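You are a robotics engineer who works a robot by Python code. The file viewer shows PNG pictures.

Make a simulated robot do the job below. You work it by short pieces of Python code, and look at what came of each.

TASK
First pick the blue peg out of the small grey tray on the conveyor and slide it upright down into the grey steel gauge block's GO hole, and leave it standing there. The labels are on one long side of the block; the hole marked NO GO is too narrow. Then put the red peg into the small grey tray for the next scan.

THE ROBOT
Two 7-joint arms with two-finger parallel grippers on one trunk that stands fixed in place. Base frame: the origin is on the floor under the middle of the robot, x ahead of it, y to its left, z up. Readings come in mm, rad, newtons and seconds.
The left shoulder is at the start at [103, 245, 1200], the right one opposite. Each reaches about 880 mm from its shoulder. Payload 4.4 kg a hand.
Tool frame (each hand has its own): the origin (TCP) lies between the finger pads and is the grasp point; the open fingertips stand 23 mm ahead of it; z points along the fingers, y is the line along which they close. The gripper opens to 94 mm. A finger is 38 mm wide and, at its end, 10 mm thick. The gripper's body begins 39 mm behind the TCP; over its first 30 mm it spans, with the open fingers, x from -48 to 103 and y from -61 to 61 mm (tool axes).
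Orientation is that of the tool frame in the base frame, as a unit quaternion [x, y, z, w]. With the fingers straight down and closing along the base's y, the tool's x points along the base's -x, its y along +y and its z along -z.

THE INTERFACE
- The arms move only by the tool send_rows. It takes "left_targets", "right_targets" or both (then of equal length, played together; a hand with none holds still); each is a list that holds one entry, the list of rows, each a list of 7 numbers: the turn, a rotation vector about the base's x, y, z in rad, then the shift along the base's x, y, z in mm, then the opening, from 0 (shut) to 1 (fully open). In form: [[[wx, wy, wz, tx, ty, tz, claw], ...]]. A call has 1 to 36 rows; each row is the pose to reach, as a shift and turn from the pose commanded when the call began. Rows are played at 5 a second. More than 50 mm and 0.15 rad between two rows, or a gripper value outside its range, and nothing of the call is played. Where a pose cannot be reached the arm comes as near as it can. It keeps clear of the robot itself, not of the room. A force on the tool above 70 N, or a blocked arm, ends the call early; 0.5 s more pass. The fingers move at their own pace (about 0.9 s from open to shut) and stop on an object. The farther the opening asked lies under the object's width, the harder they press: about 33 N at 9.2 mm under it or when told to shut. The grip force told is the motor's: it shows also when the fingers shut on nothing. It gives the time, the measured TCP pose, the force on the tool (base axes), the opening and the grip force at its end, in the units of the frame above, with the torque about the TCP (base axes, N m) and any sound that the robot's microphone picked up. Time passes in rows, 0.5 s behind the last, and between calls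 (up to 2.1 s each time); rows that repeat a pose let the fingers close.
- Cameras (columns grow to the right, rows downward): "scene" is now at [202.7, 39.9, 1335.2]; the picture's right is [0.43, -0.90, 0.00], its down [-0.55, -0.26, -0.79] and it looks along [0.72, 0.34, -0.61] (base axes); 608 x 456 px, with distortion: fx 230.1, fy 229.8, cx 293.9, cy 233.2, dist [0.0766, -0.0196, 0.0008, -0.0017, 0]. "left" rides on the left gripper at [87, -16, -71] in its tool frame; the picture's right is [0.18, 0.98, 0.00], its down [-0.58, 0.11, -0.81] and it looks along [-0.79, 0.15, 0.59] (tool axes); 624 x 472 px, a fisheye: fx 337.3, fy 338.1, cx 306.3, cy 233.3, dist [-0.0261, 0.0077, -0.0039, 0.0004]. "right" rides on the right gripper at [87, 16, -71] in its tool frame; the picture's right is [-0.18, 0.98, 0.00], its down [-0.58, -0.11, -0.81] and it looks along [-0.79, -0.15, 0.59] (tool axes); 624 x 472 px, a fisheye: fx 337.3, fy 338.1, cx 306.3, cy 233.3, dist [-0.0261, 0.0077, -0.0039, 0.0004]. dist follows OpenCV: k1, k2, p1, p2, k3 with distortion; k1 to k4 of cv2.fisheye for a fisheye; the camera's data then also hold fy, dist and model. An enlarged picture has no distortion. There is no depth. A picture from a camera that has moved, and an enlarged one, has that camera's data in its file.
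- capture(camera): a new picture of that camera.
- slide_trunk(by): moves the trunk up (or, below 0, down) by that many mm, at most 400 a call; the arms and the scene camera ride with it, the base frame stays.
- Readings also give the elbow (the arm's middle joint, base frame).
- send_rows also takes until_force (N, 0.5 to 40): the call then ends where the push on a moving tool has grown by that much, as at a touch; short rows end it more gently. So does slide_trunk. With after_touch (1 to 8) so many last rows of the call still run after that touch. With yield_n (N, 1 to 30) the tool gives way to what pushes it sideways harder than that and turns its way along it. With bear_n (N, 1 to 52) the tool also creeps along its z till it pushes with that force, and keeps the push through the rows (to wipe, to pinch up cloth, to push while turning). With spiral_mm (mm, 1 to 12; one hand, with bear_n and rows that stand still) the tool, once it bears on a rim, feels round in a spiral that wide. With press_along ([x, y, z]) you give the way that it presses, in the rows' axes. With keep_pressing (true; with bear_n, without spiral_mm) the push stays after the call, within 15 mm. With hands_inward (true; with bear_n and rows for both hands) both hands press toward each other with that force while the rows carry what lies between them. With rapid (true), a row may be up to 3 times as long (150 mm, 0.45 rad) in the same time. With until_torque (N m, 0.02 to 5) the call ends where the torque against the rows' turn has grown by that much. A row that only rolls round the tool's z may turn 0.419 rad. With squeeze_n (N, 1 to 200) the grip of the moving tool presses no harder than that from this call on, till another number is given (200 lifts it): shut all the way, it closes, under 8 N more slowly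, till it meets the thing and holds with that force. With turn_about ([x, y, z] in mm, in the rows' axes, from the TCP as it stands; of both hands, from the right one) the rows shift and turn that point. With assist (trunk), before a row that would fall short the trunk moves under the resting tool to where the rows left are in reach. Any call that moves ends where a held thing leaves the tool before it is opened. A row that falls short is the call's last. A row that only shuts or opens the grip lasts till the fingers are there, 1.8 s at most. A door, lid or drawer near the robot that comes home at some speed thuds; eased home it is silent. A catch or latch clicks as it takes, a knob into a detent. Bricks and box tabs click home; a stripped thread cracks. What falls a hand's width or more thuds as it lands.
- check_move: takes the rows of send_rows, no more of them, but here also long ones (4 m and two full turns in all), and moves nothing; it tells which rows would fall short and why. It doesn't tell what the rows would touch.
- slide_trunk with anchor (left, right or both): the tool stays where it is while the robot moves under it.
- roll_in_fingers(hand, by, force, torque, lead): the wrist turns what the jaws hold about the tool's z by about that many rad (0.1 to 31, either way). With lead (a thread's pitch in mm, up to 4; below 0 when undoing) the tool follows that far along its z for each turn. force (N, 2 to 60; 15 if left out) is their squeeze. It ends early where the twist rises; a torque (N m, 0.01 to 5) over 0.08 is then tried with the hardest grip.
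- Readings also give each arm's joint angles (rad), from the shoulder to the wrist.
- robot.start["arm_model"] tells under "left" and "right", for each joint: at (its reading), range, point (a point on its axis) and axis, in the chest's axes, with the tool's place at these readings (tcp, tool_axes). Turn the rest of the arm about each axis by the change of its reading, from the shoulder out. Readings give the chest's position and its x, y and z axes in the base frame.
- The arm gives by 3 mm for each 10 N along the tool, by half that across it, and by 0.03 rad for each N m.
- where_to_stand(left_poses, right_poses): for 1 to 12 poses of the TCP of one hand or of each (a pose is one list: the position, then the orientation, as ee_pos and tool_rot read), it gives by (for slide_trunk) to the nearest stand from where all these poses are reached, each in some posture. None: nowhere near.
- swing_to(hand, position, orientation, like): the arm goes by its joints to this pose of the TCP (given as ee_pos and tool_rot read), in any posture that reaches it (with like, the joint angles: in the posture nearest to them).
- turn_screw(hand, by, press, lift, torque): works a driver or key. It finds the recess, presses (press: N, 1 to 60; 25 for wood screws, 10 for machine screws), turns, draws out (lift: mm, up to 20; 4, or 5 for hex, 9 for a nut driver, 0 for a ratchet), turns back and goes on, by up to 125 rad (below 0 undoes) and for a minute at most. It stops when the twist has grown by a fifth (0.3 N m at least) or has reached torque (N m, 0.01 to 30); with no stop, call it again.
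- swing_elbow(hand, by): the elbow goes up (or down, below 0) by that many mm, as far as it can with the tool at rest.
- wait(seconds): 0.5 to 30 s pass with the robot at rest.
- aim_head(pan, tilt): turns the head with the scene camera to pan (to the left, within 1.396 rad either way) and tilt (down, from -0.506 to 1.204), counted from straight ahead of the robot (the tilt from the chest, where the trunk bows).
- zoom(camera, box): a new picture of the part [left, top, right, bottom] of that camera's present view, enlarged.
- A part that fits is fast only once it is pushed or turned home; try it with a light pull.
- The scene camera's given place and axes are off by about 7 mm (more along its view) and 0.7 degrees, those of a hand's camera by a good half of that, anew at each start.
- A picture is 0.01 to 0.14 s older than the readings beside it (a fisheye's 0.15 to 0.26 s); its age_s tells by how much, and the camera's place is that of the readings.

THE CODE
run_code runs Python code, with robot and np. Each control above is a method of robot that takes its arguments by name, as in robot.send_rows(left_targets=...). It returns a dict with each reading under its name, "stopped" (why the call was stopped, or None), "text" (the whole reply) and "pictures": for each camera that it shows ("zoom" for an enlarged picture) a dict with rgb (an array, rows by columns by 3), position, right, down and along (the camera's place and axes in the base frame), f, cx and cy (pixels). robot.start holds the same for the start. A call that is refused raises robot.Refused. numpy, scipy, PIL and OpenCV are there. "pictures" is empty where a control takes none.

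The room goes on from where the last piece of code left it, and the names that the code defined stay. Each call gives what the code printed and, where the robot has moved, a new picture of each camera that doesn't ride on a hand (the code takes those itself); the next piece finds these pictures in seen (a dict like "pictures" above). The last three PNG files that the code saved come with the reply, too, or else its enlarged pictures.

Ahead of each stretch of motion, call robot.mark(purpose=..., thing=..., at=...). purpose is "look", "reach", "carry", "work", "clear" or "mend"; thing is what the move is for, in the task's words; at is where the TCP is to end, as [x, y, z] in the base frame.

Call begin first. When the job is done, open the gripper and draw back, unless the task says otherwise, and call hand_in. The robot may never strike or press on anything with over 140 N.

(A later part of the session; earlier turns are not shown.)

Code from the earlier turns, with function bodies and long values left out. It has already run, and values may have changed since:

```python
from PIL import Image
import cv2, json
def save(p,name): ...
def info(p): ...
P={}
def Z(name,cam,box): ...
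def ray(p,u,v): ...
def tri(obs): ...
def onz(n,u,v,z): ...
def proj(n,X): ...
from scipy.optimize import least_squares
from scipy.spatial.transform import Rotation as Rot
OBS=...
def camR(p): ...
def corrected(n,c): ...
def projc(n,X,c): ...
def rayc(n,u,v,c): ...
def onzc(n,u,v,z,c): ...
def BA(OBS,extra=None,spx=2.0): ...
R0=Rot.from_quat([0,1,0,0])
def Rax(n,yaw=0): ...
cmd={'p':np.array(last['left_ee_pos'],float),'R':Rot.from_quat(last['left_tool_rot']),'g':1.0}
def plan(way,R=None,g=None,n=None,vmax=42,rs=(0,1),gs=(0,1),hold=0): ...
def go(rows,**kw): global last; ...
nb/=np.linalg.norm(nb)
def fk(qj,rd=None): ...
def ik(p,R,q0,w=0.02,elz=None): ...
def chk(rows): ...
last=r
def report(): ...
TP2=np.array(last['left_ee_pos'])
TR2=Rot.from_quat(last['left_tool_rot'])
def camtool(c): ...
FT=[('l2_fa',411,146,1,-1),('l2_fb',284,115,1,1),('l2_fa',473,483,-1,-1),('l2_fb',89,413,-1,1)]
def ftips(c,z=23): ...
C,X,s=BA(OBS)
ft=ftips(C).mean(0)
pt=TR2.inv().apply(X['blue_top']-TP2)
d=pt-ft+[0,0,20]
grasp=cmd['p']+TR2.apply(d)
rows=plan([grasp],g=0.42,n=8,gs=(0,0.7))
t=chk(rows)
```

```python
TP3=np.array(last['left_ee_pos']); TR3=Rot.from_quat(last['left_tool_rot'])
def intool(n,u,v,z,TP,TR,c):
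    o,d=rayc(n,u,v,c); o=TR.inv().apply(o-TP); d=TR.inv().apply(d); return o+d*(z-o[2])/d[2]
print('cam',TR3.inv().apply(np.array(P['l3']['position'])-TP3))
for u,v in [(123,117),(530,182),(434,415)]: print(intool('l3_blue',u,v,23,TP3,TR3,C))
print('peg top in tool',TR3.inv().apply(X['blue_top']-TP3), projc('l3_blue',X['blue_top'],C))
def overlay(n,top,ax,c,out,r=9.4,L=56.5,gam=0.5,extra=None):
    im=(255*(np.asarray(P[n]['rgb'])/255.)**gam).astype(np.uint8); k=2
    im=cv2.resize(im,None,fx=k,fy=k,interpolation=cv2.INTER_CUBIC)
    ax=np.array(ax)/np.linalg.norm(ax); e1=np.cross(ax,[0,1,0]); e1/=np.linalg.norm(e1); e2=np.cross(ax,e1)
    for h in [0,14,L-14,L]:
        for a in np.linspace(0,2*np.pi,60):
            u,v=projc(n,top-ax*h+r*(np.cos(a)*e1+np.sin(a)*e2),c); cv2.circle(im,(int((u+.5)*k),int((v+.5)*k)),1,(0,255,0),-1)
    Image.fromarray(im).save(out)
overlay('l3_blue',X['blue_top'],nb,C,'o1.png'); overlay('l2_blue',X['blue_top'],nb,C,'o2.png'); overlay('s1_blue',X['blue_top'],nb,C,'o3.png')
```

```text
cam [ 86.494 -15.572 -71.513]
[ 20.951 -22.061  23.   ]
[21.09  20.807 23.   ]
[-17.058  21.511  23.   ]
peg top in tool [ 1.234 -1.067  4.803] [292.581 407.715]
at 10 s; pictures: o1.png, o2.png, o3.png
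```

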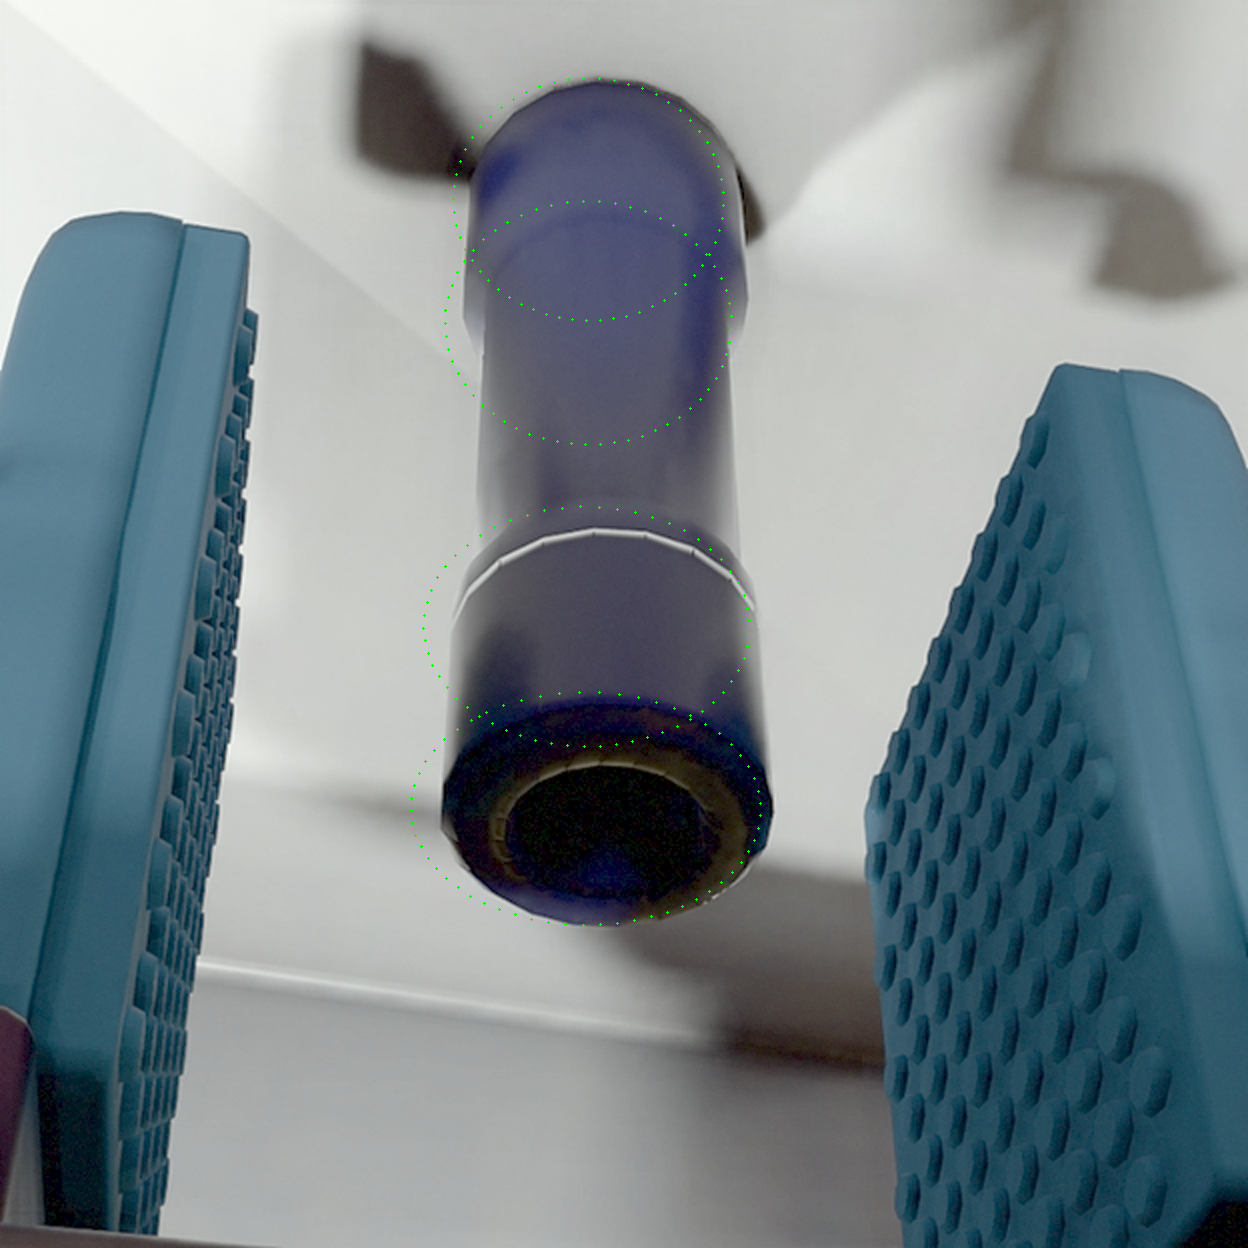

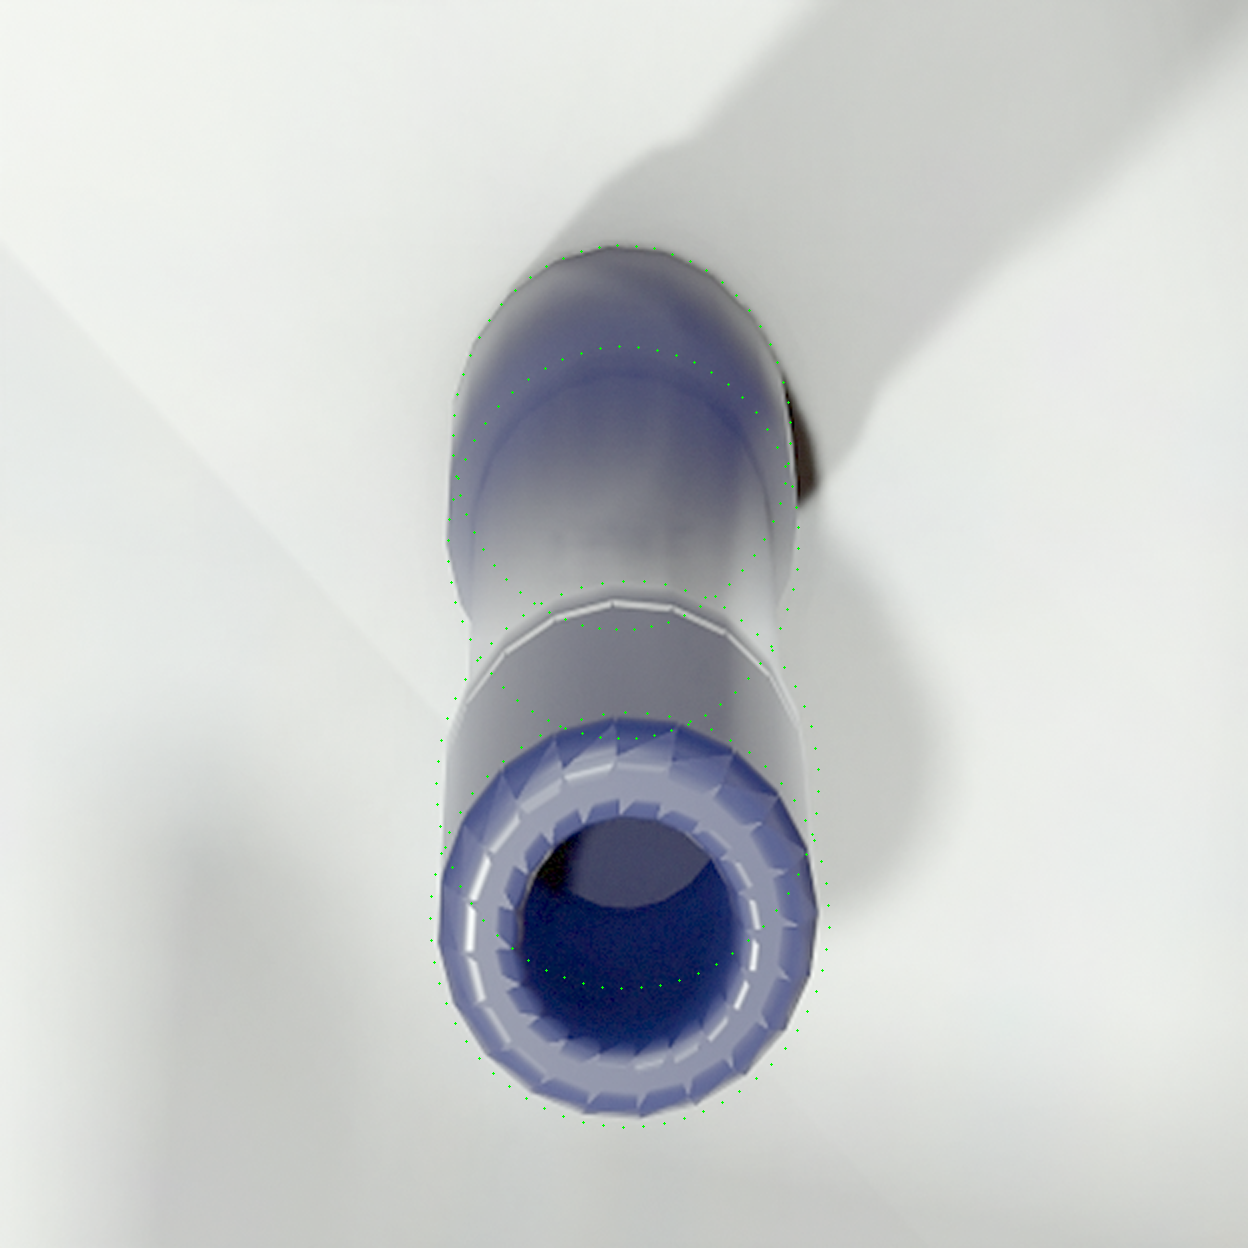

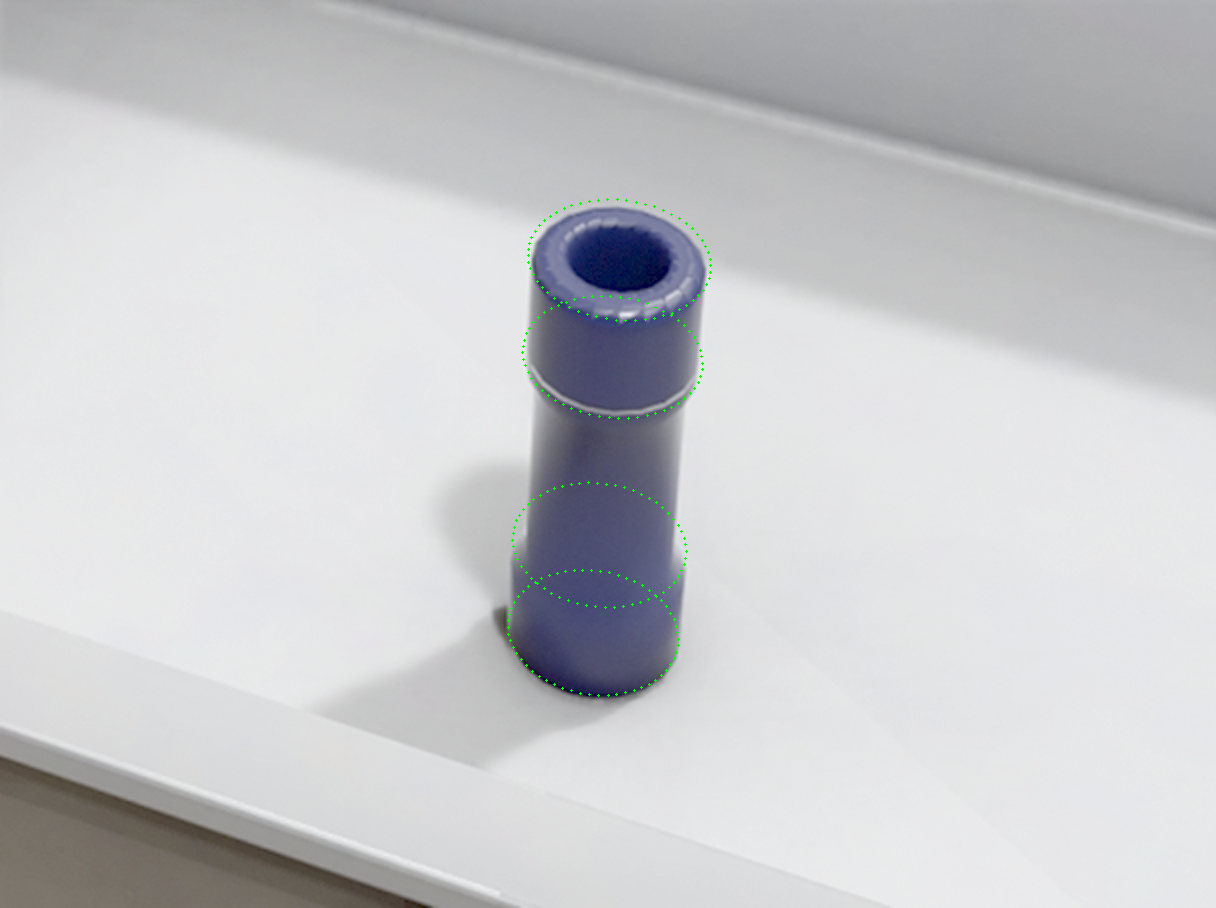

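```python
go([[0,0,0,0,0,0,0.0]])
above=np.array([738.5,418.0,860.0])
rows=plan([cmd['p']+nb*55,[697,170,935],[722,320,922],[737,408,885],above],R=R0,rs=(0.15,0.8),vmax=40)
print(np.array(rows)[:,3:6]+cmd['p']); print(chk(rows))
Z('l4_blue','left',[220,90,400,270])
```

```text
stopped: None
clock: 10.9
left_ee_pos: [684.9, 84.0, 840.6]
left_tool_rot: [0.001, 0.999, -0.044, -0.007]
left_force: [-0.1, 0.0, 1.2]
left_mean force: [0.05, 0.24, 0.05]
left_torque: [0.02, -0.01, 0.01]
left_width: 17.2
left_finger_force: 33.1
left_joint angles: [1.81, 0.998, -1.056, 1.915, 1.436, -1.581, 1.295]
left_elbow: [562.6, 419.3, 976.8]
left joints allow a turn about the tool's z of: [4.189, -1.745]
chest position: [194.7, 0.3, 1052.4]
cmd [684.517  83.995 840.461] rot err [ 0.002  0.002 -0.002]
[[684.521  84.022 844.731]
 [684.568  84.378 856.836]
 [684.757  85.804 875.686]
 [685.431  90.787 899.688]
 [688.571 112.859 918.305]
 [692.964 143.098 930.649]
 [698.231 177.912 934.95 ]
 [704.156 214.614 933.575]
 [710.378 251.708 930.64 ]
 [716.589 288.158 926.518]
 [722.498 322.944 921.522]
 [727.938 354.607 913.976]
 [732.608 381.646 903.594]
 [736.092 402.301 890.709]
 [737.795 413.174 875.623]
 [738.354 416.941 864.133]
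 [738.5   418.    860.   ]]
every row is in reach
l4_blue {'position': [599.3, 75.1, 914.4], 'right': [-0.1835, 0.9795, -0.0832], 'down': [0.5928, 0.1778, 0.7855], 'along': [0.7842, 0.0948, -0.6132], 'f': 1062.1, 'cx': 298.3, 'cy': 500.7, 'age_s': 0.197} (624, 624, 3)
at 11 s; pictures: scene, l4_blue.png
```

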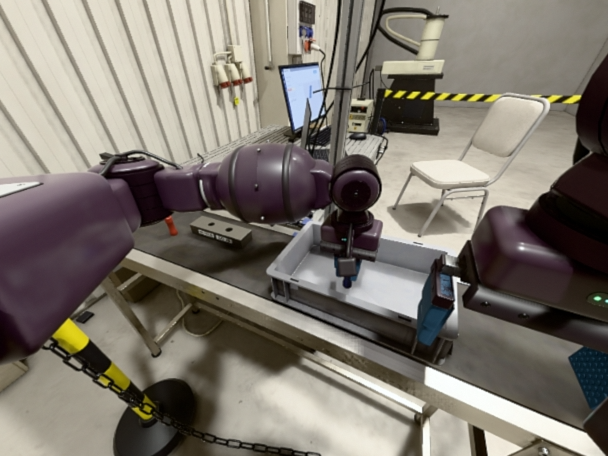

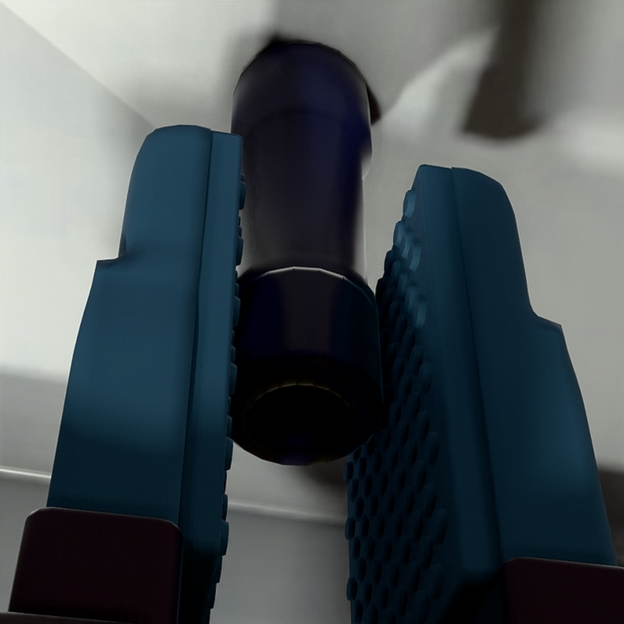

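```python
def plane(n,a,b):
    o,d1=rayc(n,*a,C); o,d2=rayc(n,*b,C); m=np.cross(d1,d2); return m/np.linalg.norm(m),o
m1,o1=plane('s_blk',(210,0),(608,118)); m2,o2=plane('l_blk',(0,514),(624,588))
rail=np.linalg.solve(np.array([m1,m2,[0,1,0]]),[m1@o1,m2@o2,417]); print('rail near lower edge',rail)
if rail[0]>800 or rail[2]<820:
    robot.mark(purpose='carry',thing='blue peg',at=[738,418,810])
    go(rows)
    c=robot.capture(camera='left'); P['l5']=c['pictures']['left']; save(P['l5'],'l5.png')
    Z('l5_hole','left',[240,40,380,230])
    Z('s5_hole','scene',[190,190,265,255])
```

```text
rail near lower edge [846.49  417.    806.027]
stopped: None
clock: 14.8
left_ee_pos: [739.2, 417.7, 860.6]
left_tool_rot: [0.0, 1.0, -0.001, 0.001]
left_force: [0.4, 0.7, 0.0]
left_torque: [-0.01, -0.01, 0.0]
left_width: 17.2
left_finger_force: 32.9
left_joint angles: [1.613, 1.573, -0.956, 1.677, 1.602, -1.475, 0.531]
left_elbow: [424.1, 564.0, 1052.6]
left joints allow a turn about the tool's z of: [3.491, -2.443]
chest position: [196.2, -0.4, 1050.9]
cmd [738.5 418.  860. ] rot err [-0.002 -0.002 -0.   ]
l5_hole {'position': [652.9, 401.6, 930.8], 'right': [-0.1856, 0.9826, -0.0039], 'down': [0.5792, 0.1126, 0.8074], 'along': [0.7937, 0.1476, -0.5901], 'f': 954.7, 'cx': 299.2, 'cy': 633.2, 'age_s': 0.22} (624, 624, 3)
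s5_hole {'position': [349.8, 39.9, 1153.9], 'right': [0.4287, -0.9035, 0.0], 'down': [-0.55, -0.2609, -0.7934], 'along': [0.7168, 0.3401, -0.6087], 'f': 1611.8, 'cx': 762.5, 'cy': 301.9, 'age_s': 0.096} (454, 608, 3)
at 15 s; pictures: scene, l5.png, l5_hole.png, s5_hole.png
```

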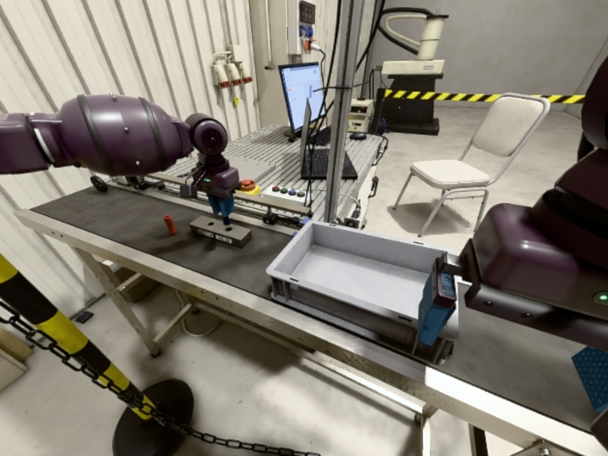

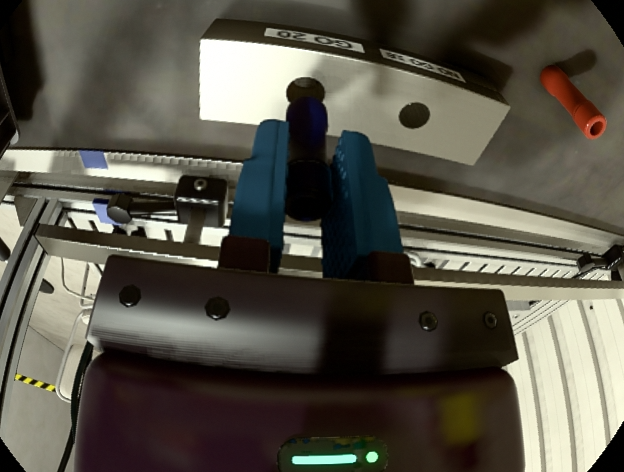

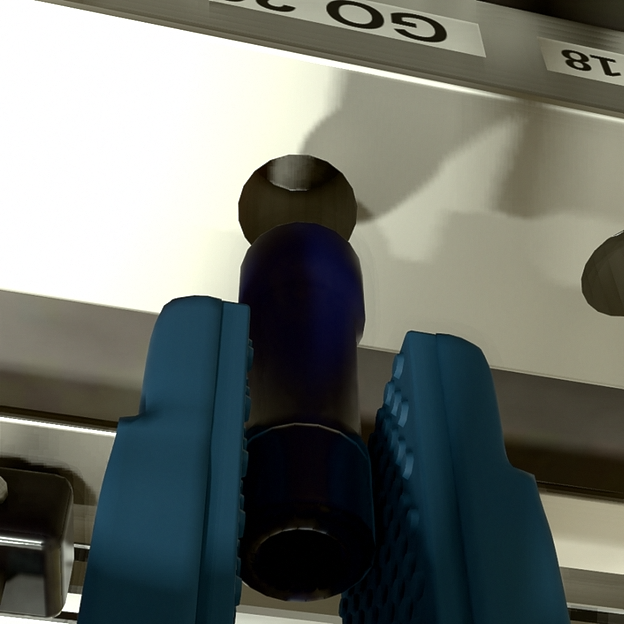

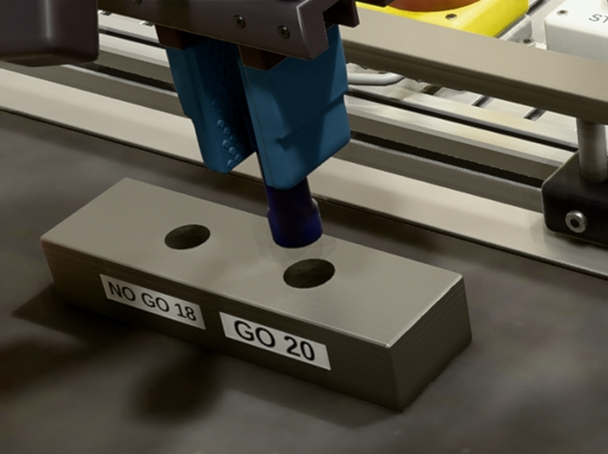

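```python
Z('l5_h2','left',[272,68,342,148])
Z('s5_h2','scene',[212,208,244,238])
Z('l5_blk','left',[185,5,525,180])
```

```text
l5_h2 {'position': [652.9, 401.6, 930.8], 'right': [-0.1856, 0.9826, -0.0039], 'down': [0.5792, 0.1126, 0.8074], 'along': [0.7937, 0.1476, -0.5901], 'f': 2231.1, 'cx': 306.4, 'cy': 1200.0, 'age_s': 0.22} (624, 624, 3)
s5_h2 {'position': [349.8, 39.9, 1153.9], 'right': [0.4287, -0.9035, 0.0], 'down': [-0.55, -0.2609, -0.7934], 'along': [0.7168, 0.3401, -0.6087], 'f': 3494.5, 'cx': 1295.6, 'cy': 381.6, 'age_s': 0.096} (454, 608, 3)
l5_blk {'position': [652.9, 401.6, 930.8], 'right': [-0.1856, 0.9826, -0.0039], 'down': [0.5792, 0.1126, 0.8074], 'along': [0.7937, 0.1476, -0.5901], 'f': 433.2, 'cx': 199.6, 'cy': 567.5, 'age_s': 0.22} (624, 624, 3)
at 15 s; pictures: l5_h2.png, s5_h2.png, l5_blk.png
```

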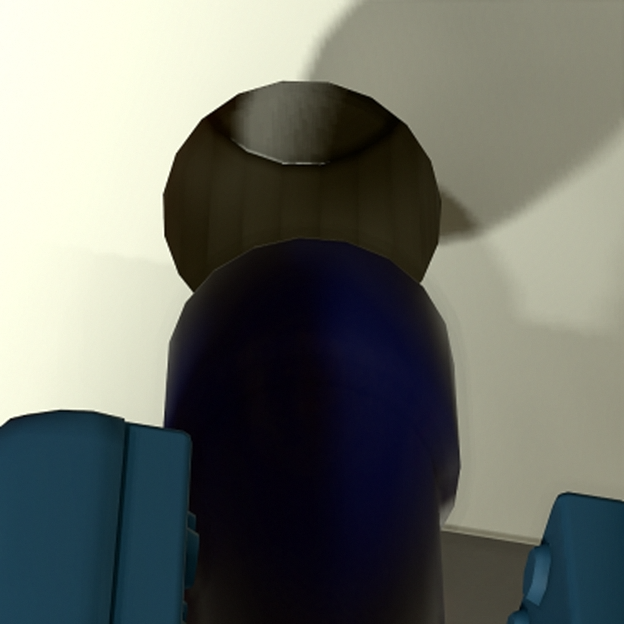

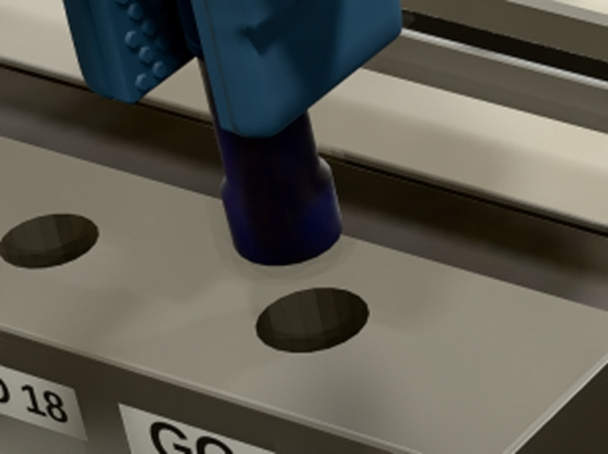

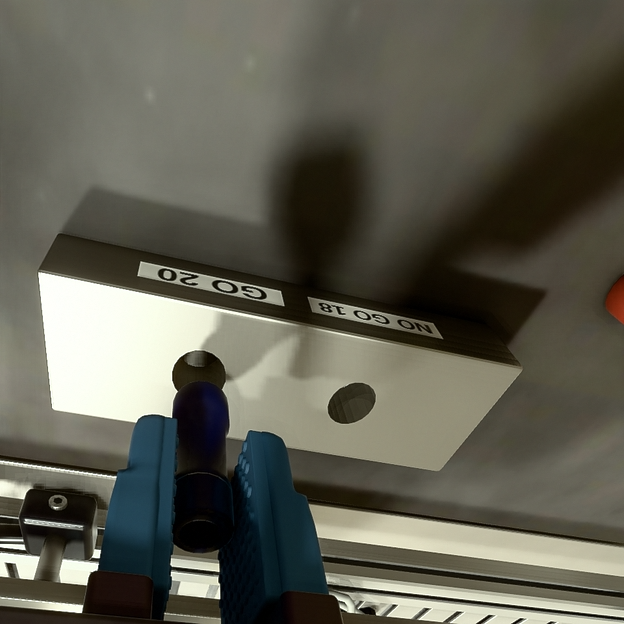

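```python
from scipy.ndimage import map_coordinates, gaussian_filter
def edges(n,c0,ab,angs,sign=1,span=14):
    g=gaussian_filter(np.asarray(P[n]['rgb']).astype(float)[:,:,:2].mean(2),0.8); out=[]
    for a in np.radians(angs):
        p=np.array(c0)+ab@np.array([np.cos(a),np.sin(a)]); d=p-c0; d=d/np.linalg.norm(d)
        t=np.arange(-span,span,0.25); q=p[None]+t[:,None]*d; v=map_coordinates(g,[q[:,1],q[:,0]],order=1)
        gr=np.gradient(v)*sign; k=np.argmax(gr); out.append(q[k])
    return np.array(out)
E={}
E['hole_l']=('l5_h2',edges('l5_h2',np.array([302,214.]),np.diag([138,134.]),np.arange(150,385,5),span=10))
E['peg_l']=('l5_h2',edges('l5_h2',np.array([312,372.]),np.diag([143,134.]),np.arange(190,350,5),span=10))
E['hole_s']=('s5_h2',edges('s5_h2',np.array([312.5,320.]),np.array([[56,0],[-6,31.]]),np.arange(0,360,8),span=7))
E['peg_s']=('s5_h2',edges('s5_h2',np.array([287,235.]),np.array([[54,0],[-6,30.]]),np.arange(10,170,8),span=8))
for n in ['l5_h2','s5_h2']:
    im=(255*(np.asarray(P[n]['rgb'])/255.)**0.6).astype(np.uint8).copy()
    for k,(m,e) in E.items():
        if m==n:
            for u,v in e: cv2.circle(im,(int(round(u)),int(round(v))),1,(0,255,0) if 'hole' in k else (255,0,0),-1)
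    Image.fromarray(im).save('e_'+n+'.png')
def circ(n,e,z,c):
    Q=np.array([onzc(n,u,v,z,c)[:2] for u,v in e])
    s=least_squares(lambda x:np.linalg.norm(Q-x[:2],axis=1)-x[2],np.r_[Q.mean(0),9.5],loss='soft_l1',f_scale=0.1); return s.x,np.std(s.fun)
for k in ['hole_l','hole_s']:
    for z in [777.7,778.7,779.7]: print(k,z,circ(*E[k],z,C))
for k in ['peg_l','peg_s']:
    for z in [797,798,799,800,801]: print(k,z,circ(*E[k],z,C))
for nm,u,v in [('b_nr',39,270),('b_fr',52,410),('b_nl',522,367),('b_fl',440,471),('NOGO',352,403)]: print(nm,onzc('l5_blk',u,v,778.7,C),X[nm])
```

```text
hole_l 777.7 (array([740.193, 415.934,  10.037]), np.float64(0.03815719891333146))
hole_l 778.7 (array([739.623, 415.837,   9.971]), np.float64(0.03790700188637436))
hole_l 779.7 (array([739.054, 415.739,   9.906]), np.float64(0.037656809983249634))
hole_s 777.7 (array([739.823, 419.716,   9.93 ]), np.float64(0.07570251947773618))
hole_s 778.7 (array([738.79 , 418.706,   9.903]), np.float64(0.07549961379671681))
hole_s 779.7 (array([737.756, 417.695,   9.877]), np.float64(0.07529670862731501))
peg_l 797 (array([739.817, 416.608,   9.533]), np.float64(0.04984040761384645))
peg_l 798 (array([739.167, 416.491,   9.462]), np.float64(0.04946632734087362))
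peg_l 799 (array([738.518, 416.374,   9.39 ]), np.float64(0.04909225402724784))
peg_l 800 (array([737.868, 416.258,   9.319]), np.float64(0.0487181876522538))
peg_l 801 (array([737.219, 416.141,   9.247]), np.float64(0.04834412817040885))
peg_s 797 (array([738.418, 419.84 ,   9.147]), np.float64(0.06100140705596815))
peg_s 798 (array([737.332, 418.774,   9.121]), np.float64(0.06082674667656022))
peg_s 799 (array([736.246, 417.708,   9.096]), np.float64(0.06065210126451908))
peg_s 800 (array([735.16 , 416.642,   9.07 ]), np.float64(0.0604774690969045))
peg_s 801 (array([734.074, 415.576,   9.044]), np.float64(0.06030285261111047))
b_nr [714.779 361.465 778.7  ] [714.134 362.514 778.622]
b_fr [764.229 361.202 778.7  ] [762.514 362.979 778.584]
b_nl [713.909 529.801 778.7  ] [712.791 531.213 778.555]
b_fl [763.27  531.172 778.7  ] [762.199 531.768 778.588]
NOGO [738.929 476.388 778.7  ] [737.871 477.574 778.883]
at 15 s; pictures: e_l5_h2.png, e_s5_h2.png
```

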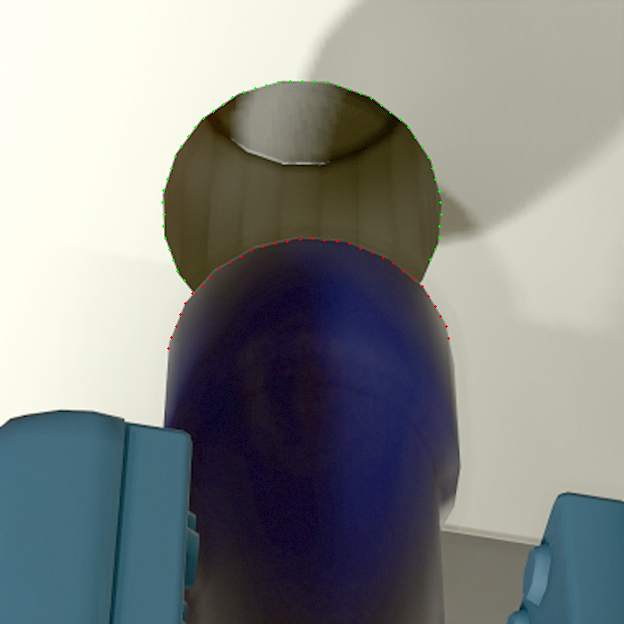

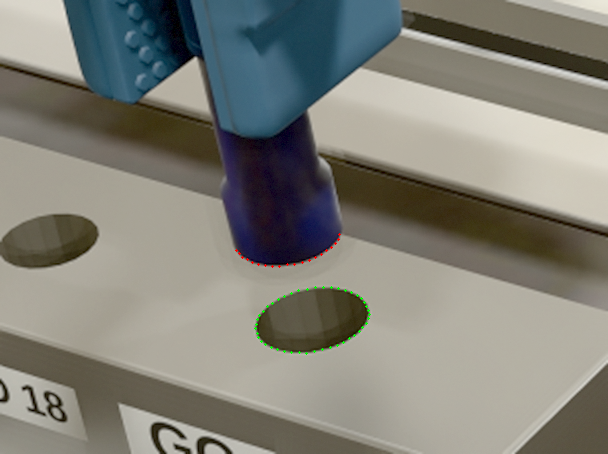

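```python
o,d=rayc('l5_h2',300,163,C); print('hole floor',o+d*(749.55-o[0])/d[0])
rows=plan([cmd['p']+[0.7,-0.6,-17.0]],n=4)
go(rows,until_force=6)
Z('l6_h2','left',[272,68,342,148])
Z('s6_h2','scene',[212,208,244,238])
```

```text
hole floor [749.55  417.338 752.985]
stopped: None
clock: 16.0
left_ee_pos: [739.3, 418.5, 842.9]
left_tool_rot: [0.0, 1.0, -0.001, 0.001]
left_force: [-0.2, 0.7, -0.4]
left_torque: [0.04, 0.01, 0.01]
left_width: 17.2
left_finger_force: 32.9
left_joint angles: [1.588, 1.56, -0.963, 1.672, 1.587, -1.447, 0.532]
left_elbow: [426.2, 564.3, 1048.2]
left joints allow a turn about the tool's z of: [3.491, -2.443]
chest position: [196.4, -0.3, 1050.7]
cmd [739.2 417.4 843. ] rot err [-0.002 -0.002 -0.   ]
l6_h2 {'position': [653.1, 402.7, 913.7], 'right': [-0.186, 0.9826, -0.0036], 'down': [0.5815, 0.113, 0.8057], 'along': [0.792, 0.1477, -0.5924], 'f': 2231.1, 'cx': 306.4, 'cy': 1200.0, 'age_s': 0.215} (624, 624, 3)
s6_h2 {'position': [350.0, 40.0, 1153.7], 'right': [0.4286, -0.9035, 0.0], 'down': [-0.5501, -0.261, -0.7933], 'along': [0.7167, 0.34, -0.6089], 'f': 3494.5, 'cx': 1295.6, 'cy': 381.6, 'age_s': 0.092} (454, 608, 3)
at 16 s; pictures: scene, l6_h2.png, s6_h2.png
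```

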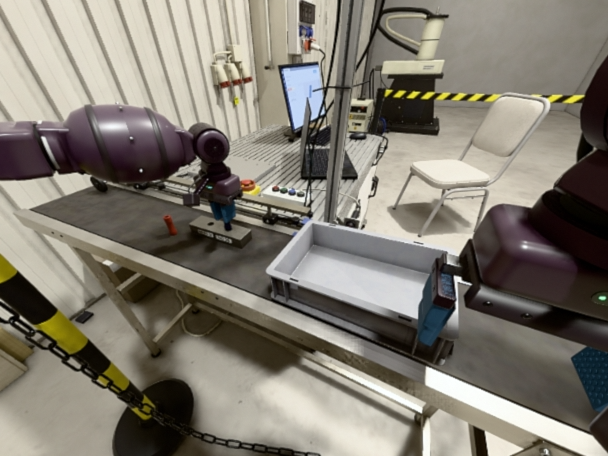

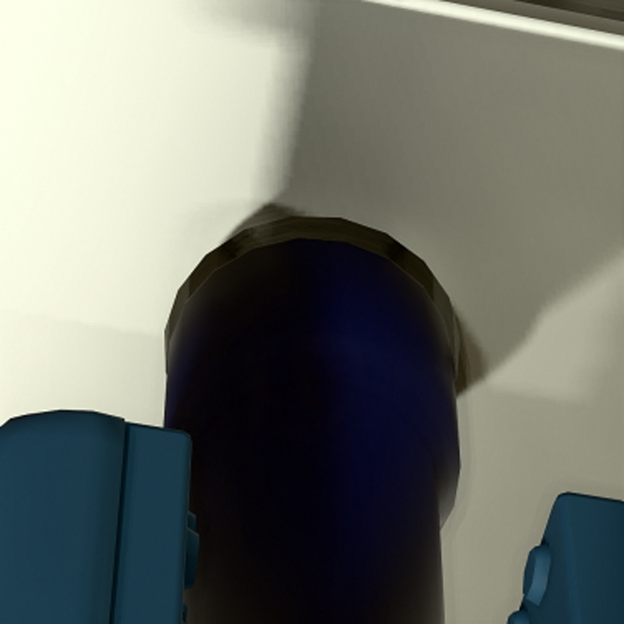

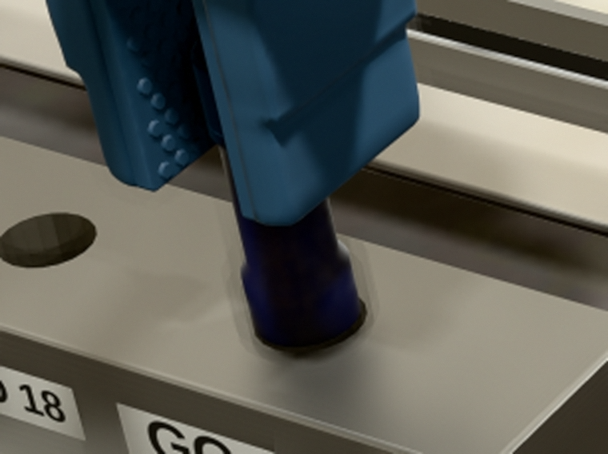

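```python
robot.mark(purpose='carry',thing='blue peg into the GO hole',at=[739,417,815])
rows=[[0,0,0,0,0,-z,0] for z in [2,5,9,13,17,21,24,26,27.5,29,30.5]]
go(rows,until_force=5)
Z('l7_h2','left',[240,60,380,230])
Z('s7_h2','scene',[190,190,265,255])
```

```text
stopped: stopped in row 11 (left hand): the force on the tool changed by as much as was asked; the commanded pose now lies on the row's line, as far along as the tool got
clock: 18.8
left_ee_pos: [738.0, 417.4, 816.7]
left_tool_rot: [0.0, 1.0, -0.001, 0.001]
left_force: [1.4, 0.4, 1.1]
left_torque: [0.0, 0.02, 0.04]
left_width: 17.2
left_finger_force: 33.1
left_joint angles: [1.553, 1.536, -0.972, 1.66, 1.56, -1.407, 0.532]
left_elbow: [430.1, 564.6, 1034.8]
left joints allow a turn about the tool's z of: [3.491, -2.443]
chest position: [196.4, -0.3, 1050.7]
stopped in row 11 (left hand): the force on the tool changed by as much as was asked; the commanded pose now lies on the row's line, as far along as the tool got
cmd [738.  417.4 816.7] rot err [0. 0. 0.]
l7_h2 {'position': [653.0, 401.3, 887.5], 'right': [-0.1842, 0.9829, -0.0037], 'down': [0.5805, 0.1118, 0.8065], 'along': [0.7931, 0.1464, -0.5911], 'f': 1097.1, 'cx': 297.9, 'cy': 634.6, 'age_s': 0.222} (624, 624, 3)
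s7_h2 {'position': [350.0, 40.0, 1153.6], 'right': [0.4286, -0.9035, 0.0], 'down': [-0.55, -0.261, -0.7933], 'along': [0.7168, 0.34, -0.6088], 'f': 1611.8, 'cx': 762.5, 'cy': 301.9, 'age_s': 0.099} (454, 608, 3)
at 19 s; pictures: scene, l7_h2.png, s7_h2.png
```

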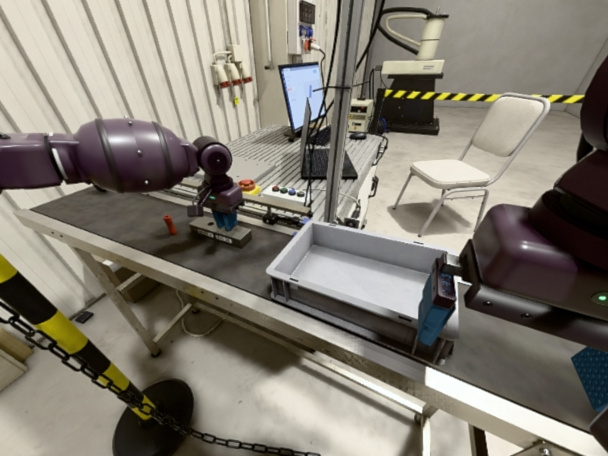

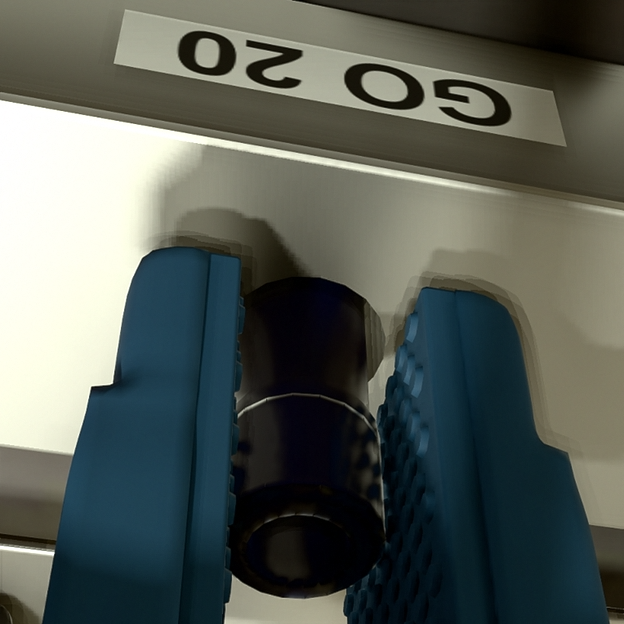

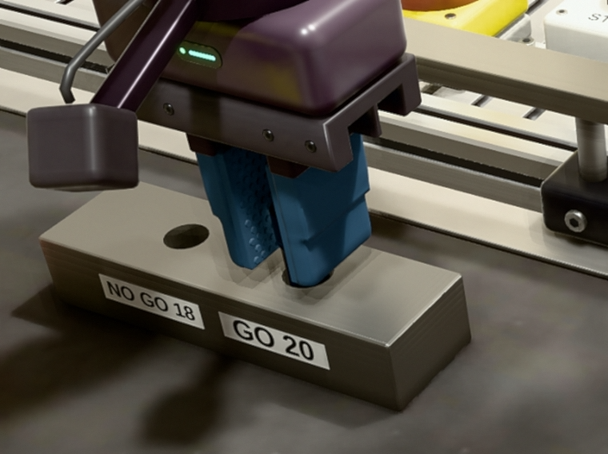

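```python
c=robot.capture(camera='left'); P['l7']=c['pictures']['left']; save(P['l7'],'l7.png')
Z('s7_red','scene',[152,205,190,242])
o,d=ray(P['l5'],596,128); print('red from l5',o+d*(804.2-o[2])/d[2])
cur=cmd['p'].copy()
def rw(p,R=R0,g=0.45): return [float(v) for v in np.r_[(R*cmd['R'].inv()).as_rotvec(),np.array(p)-cur,g]]
full=[rw([738,417,862]),rw([715,500,875]),rw([691.5,576,855]),rw([691.5,576,808.5]),rw([691.5,576,860]),rw([680,480,915]),rw([680,300,935]),rw([686,150,935],Rax(nb)),rw([686,90,900],Rax(nb)),rw([685,84,840],Rax(nb))]
print(chk(full))
```

```text
s7_red {'position': [350.0, 40.0, 1153.6], 'right': [0.4286, -0.9035, 0.0], 'down': [-0.55, -0.261, -0.7933], 'along': [0.7168, 0.34, -0.6088], 'f': 2869.4, 'cx': 1800.8, 'cy': 346.5, 'age_s': 0.099} (454, 608, 3)
red from l5 [691.391 577.143 804.2  ]
every row is in reach
at 19 s; pictures: scene, l7.png, s7_red.png
```

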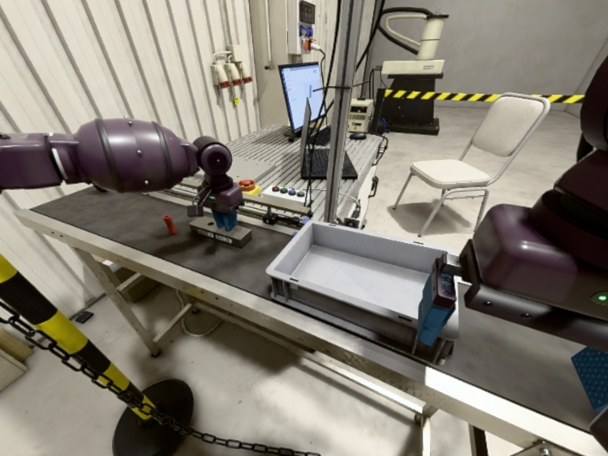

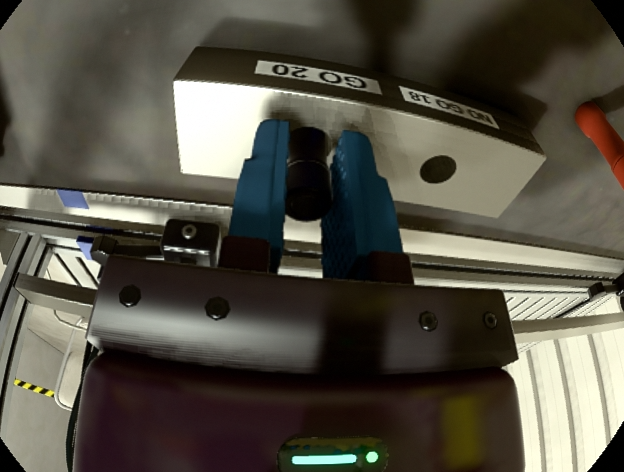

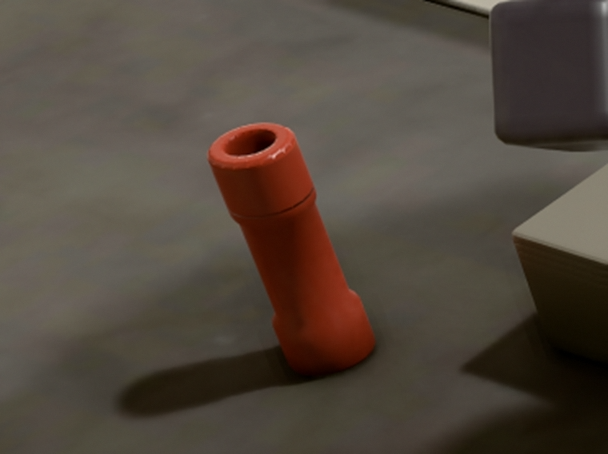

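```python
cmd['p']=np.array([739.2,417.4,816.6]); cmd['R']=R0
robot.mark(purpose='clear',thing='blue peg',at=[739,417,858])
rows=[[0,0,0,0,0,0,0.45]]+[[0,0,0,0,0,z,0.45] for z in (6,20,35,42)]
go(rows)
Z('l8_blue','left',[240,40,380,200])
rg=np.array([691.7,576.3,807.5])
rows=plan([[728,460,868],[703,545,868],[692.3,573.5,845],rg],vmax=36)
print(np.array(rows)[:,3:6]+cmd['p']); t=chk(rows); print(t)
if 'every row is in reach' in t and last['stopped'] is None and last['left_width']>35:
    robot.mark(purpose='reach',thing='red peg',at=[float(v) for v in rg])
    go(rows)
    Z('l9_red','left',[220,90,400,270])
    Z('s9','scene',[140,185,260,265])
```

```text
stopped: None
clock: 20.7
left_ee_pos: [737.9, 417.4, 858.9]
left_tool_rot: [0.0, 1.0, -0.001, 0.001]
left_force: [-0.5, -0.2, 0.5]
left_torque: [-0.02, -0.04, -0.03]
left_width: 42.0
left_finger_force: 0.0
left_joint angles: [1.595, 1.567, -0.934, 1.677, 1.595, -1.482, 0.534]
left_elbow: [428.6, 565.7, 1049.8]
left joints allow a turn about the tool's z of: [3.491, -2.443]
chest position: [196.5, -0.3, 1050.7]
cmd [739.2 417.4 858.6] rot err [-0.002 -0.002  0.   ]
l8_blue {'position': [652.7, 400.3, 929.8], 'right': [-0.1834, 0.983, -0.0022], 'down': [0.5823, 0.1105, 0.8055], 'along': [0.7921, 0.1464, -0.5926], 'f': 1105.0, 'cx': 297.3, 'cy': 732.9, 'age_s': 0.225} (624, 624, 3)
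[[737.489 424.147 860.651]
 [732.777 442.303 865.762]
 [725.432 469.303 868.   ]
 [716.412 501.44  868.   ]
 [706.278 535.064 868.   ]
 [695.807 564.202 858.673]
 [691.971 575.006 834.158]
 [691.718 576.212 814.755]
 [691.7   576.3   807.5  ]]
every row is in reach
stopped: None
clock: 22.9
left_ee_pos: [690.1, 577.5, 807.6]
left_tool_rot: [0.0, 1.0, -0.001, 0.001]
left_force: [0.4, 0.0, -0.8]
left_torque: [0.02, 0.0, 0.0]
left_width: 42.0
left_finger_force: 0.0
left_joint angles: [1.325, 1.761, -0.948, 1.504, 1.745, -1.234, 0.138]
left_elbow: [360.4, 592.8, 1078.9]
left joints allow a turn about the tool's z of: [3.142, -2.793]
chest position: [196.3, -0.3, 1050.8]
cmd [691.7 576.3 807.5] rot err [-0.002 -0.002  0.   ]
l9_red {'position': [605.0, 561.2, 878.0], 'right': [-0.1855, 0.9826, -0.0039], 'down': [0.5807, 0.1128, 0.8062], 'along': [0.7926, 0.1473, -0.5916], 'f': 1062.1, 'cx': 298.3, 'cy': 500.7, 'age_s': 0.198} (624, 624, 3)
s9 {'position': [349.9, 39.9, 1153.7], 'right': [0.4286, -0.9035, 0.0], 'down': [-0.55, -0.2609, -0.7933], 'along': [0.7168, 0.34, -0.6088], 'f': 1211.8, 'cx': 785.3, 'cy': 270.1, 'age_s': 0.075} (454, 608, 3)
at 23 s; pictures: scene, l8_blue.png, l9_red.png, s9.png
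```

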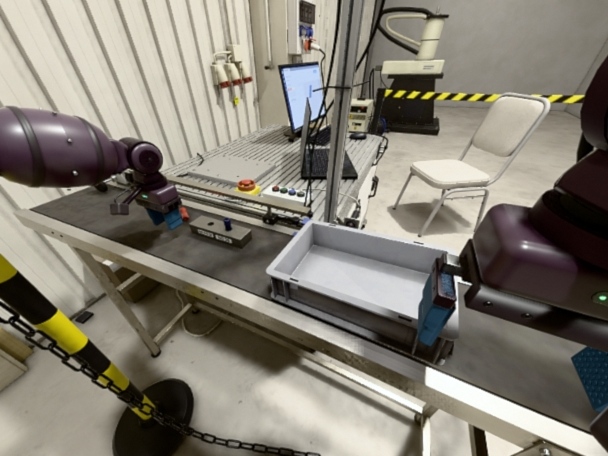

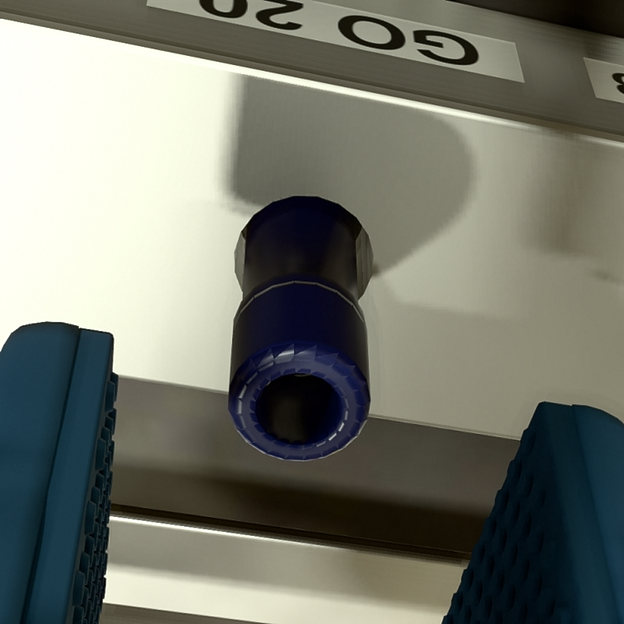

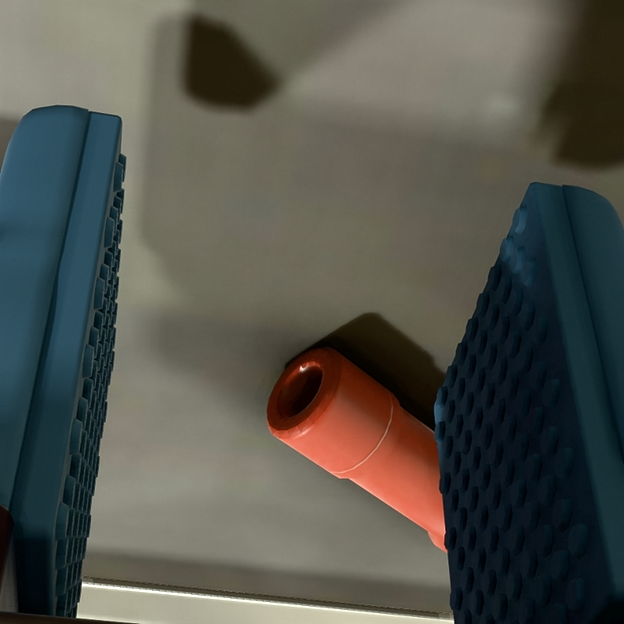

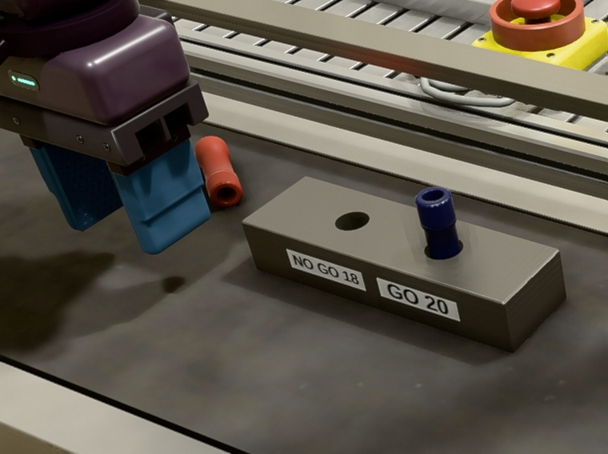

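```python
c=robot.capture(camera='left'); P['l10']=c['pictures']['left']; save(P['l10'],'l10.png'); print(c['text'])
Z('l10_red','left',[260,150,400,280])
Z('s10','scene',[150,185,215,240])
print(last['text'])
```

```text
taken
l10_red {'position': [605.0, 561.2, 878.0], 'right': [-0.1855, 0.9826, -0.0039], 'down': [0.5807, 0.1128, 0.8062], 'along': [0.7926, 0.1473, -0.5916], 'f': 1439.9, 'cx': 203.1, 'cy': 395.5, 'age_s': 0.198} (624, 624, 3)
s10 {'position': [349.9, 39.9, 1153.7], 'right': [0.4286, -0.9035, 0.0], 'down': [-0.55, -0.2609, -0.7933], 'along': [0.7168, 0.34, -0.6088], 'f': 1921.2, 'cx': 1213.0, 'cy': 397.9, 'age_s': 0.075} (454, 608, 3)
clock: 22.9
left_ee_pos: [690.1, 577.5, 807.6]
left_tool_rot: [0.0, 1.0, -0.001, 0.001]
left_force: [0.4, 0.0, -0.8]
left_torque: [0.02, 0.0, 0.0]
left_width: 42.0
left_finger_force: 0.0
left_joint angles: [1.325, 1.761, -0.948, 1.504, 1.745, -1.234, 0.138]
left_elbow: [360.4, 592.8, 1078.9]
right_ee_pos: [513.0, -63.3, 980.8]
right_tool_rot: [0.0, 1.0, 0.0, 0.0]
right_force: [-0.7, 0.3, -0.6]
right_torque: [0.01, -0.01, 0.02]
right_width: 94.2
right_finger_force: 0.1
right_joint angles: [1.951, 0.881, -0.782, 2.363, 1.768, -1.957, 1.92]
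right_elbow: [593.7, -370.7, 1006.4]
left joints allow a turn about the tool's z of: [3.142, -2.793]
trunk travel left (down, up): [-61.0, 328.0]
chest position: [196.3, -0.3, 1050.8]
chest axes: [[0.77, 0.0, -0.638], [0.0, 1.0, 0.0], [0.638, 0.0, 0.77]]
head pan, tilt: [0.443, 0.654]
at 23 s; pictures: l10.png, l10_red.png, s10.png
```

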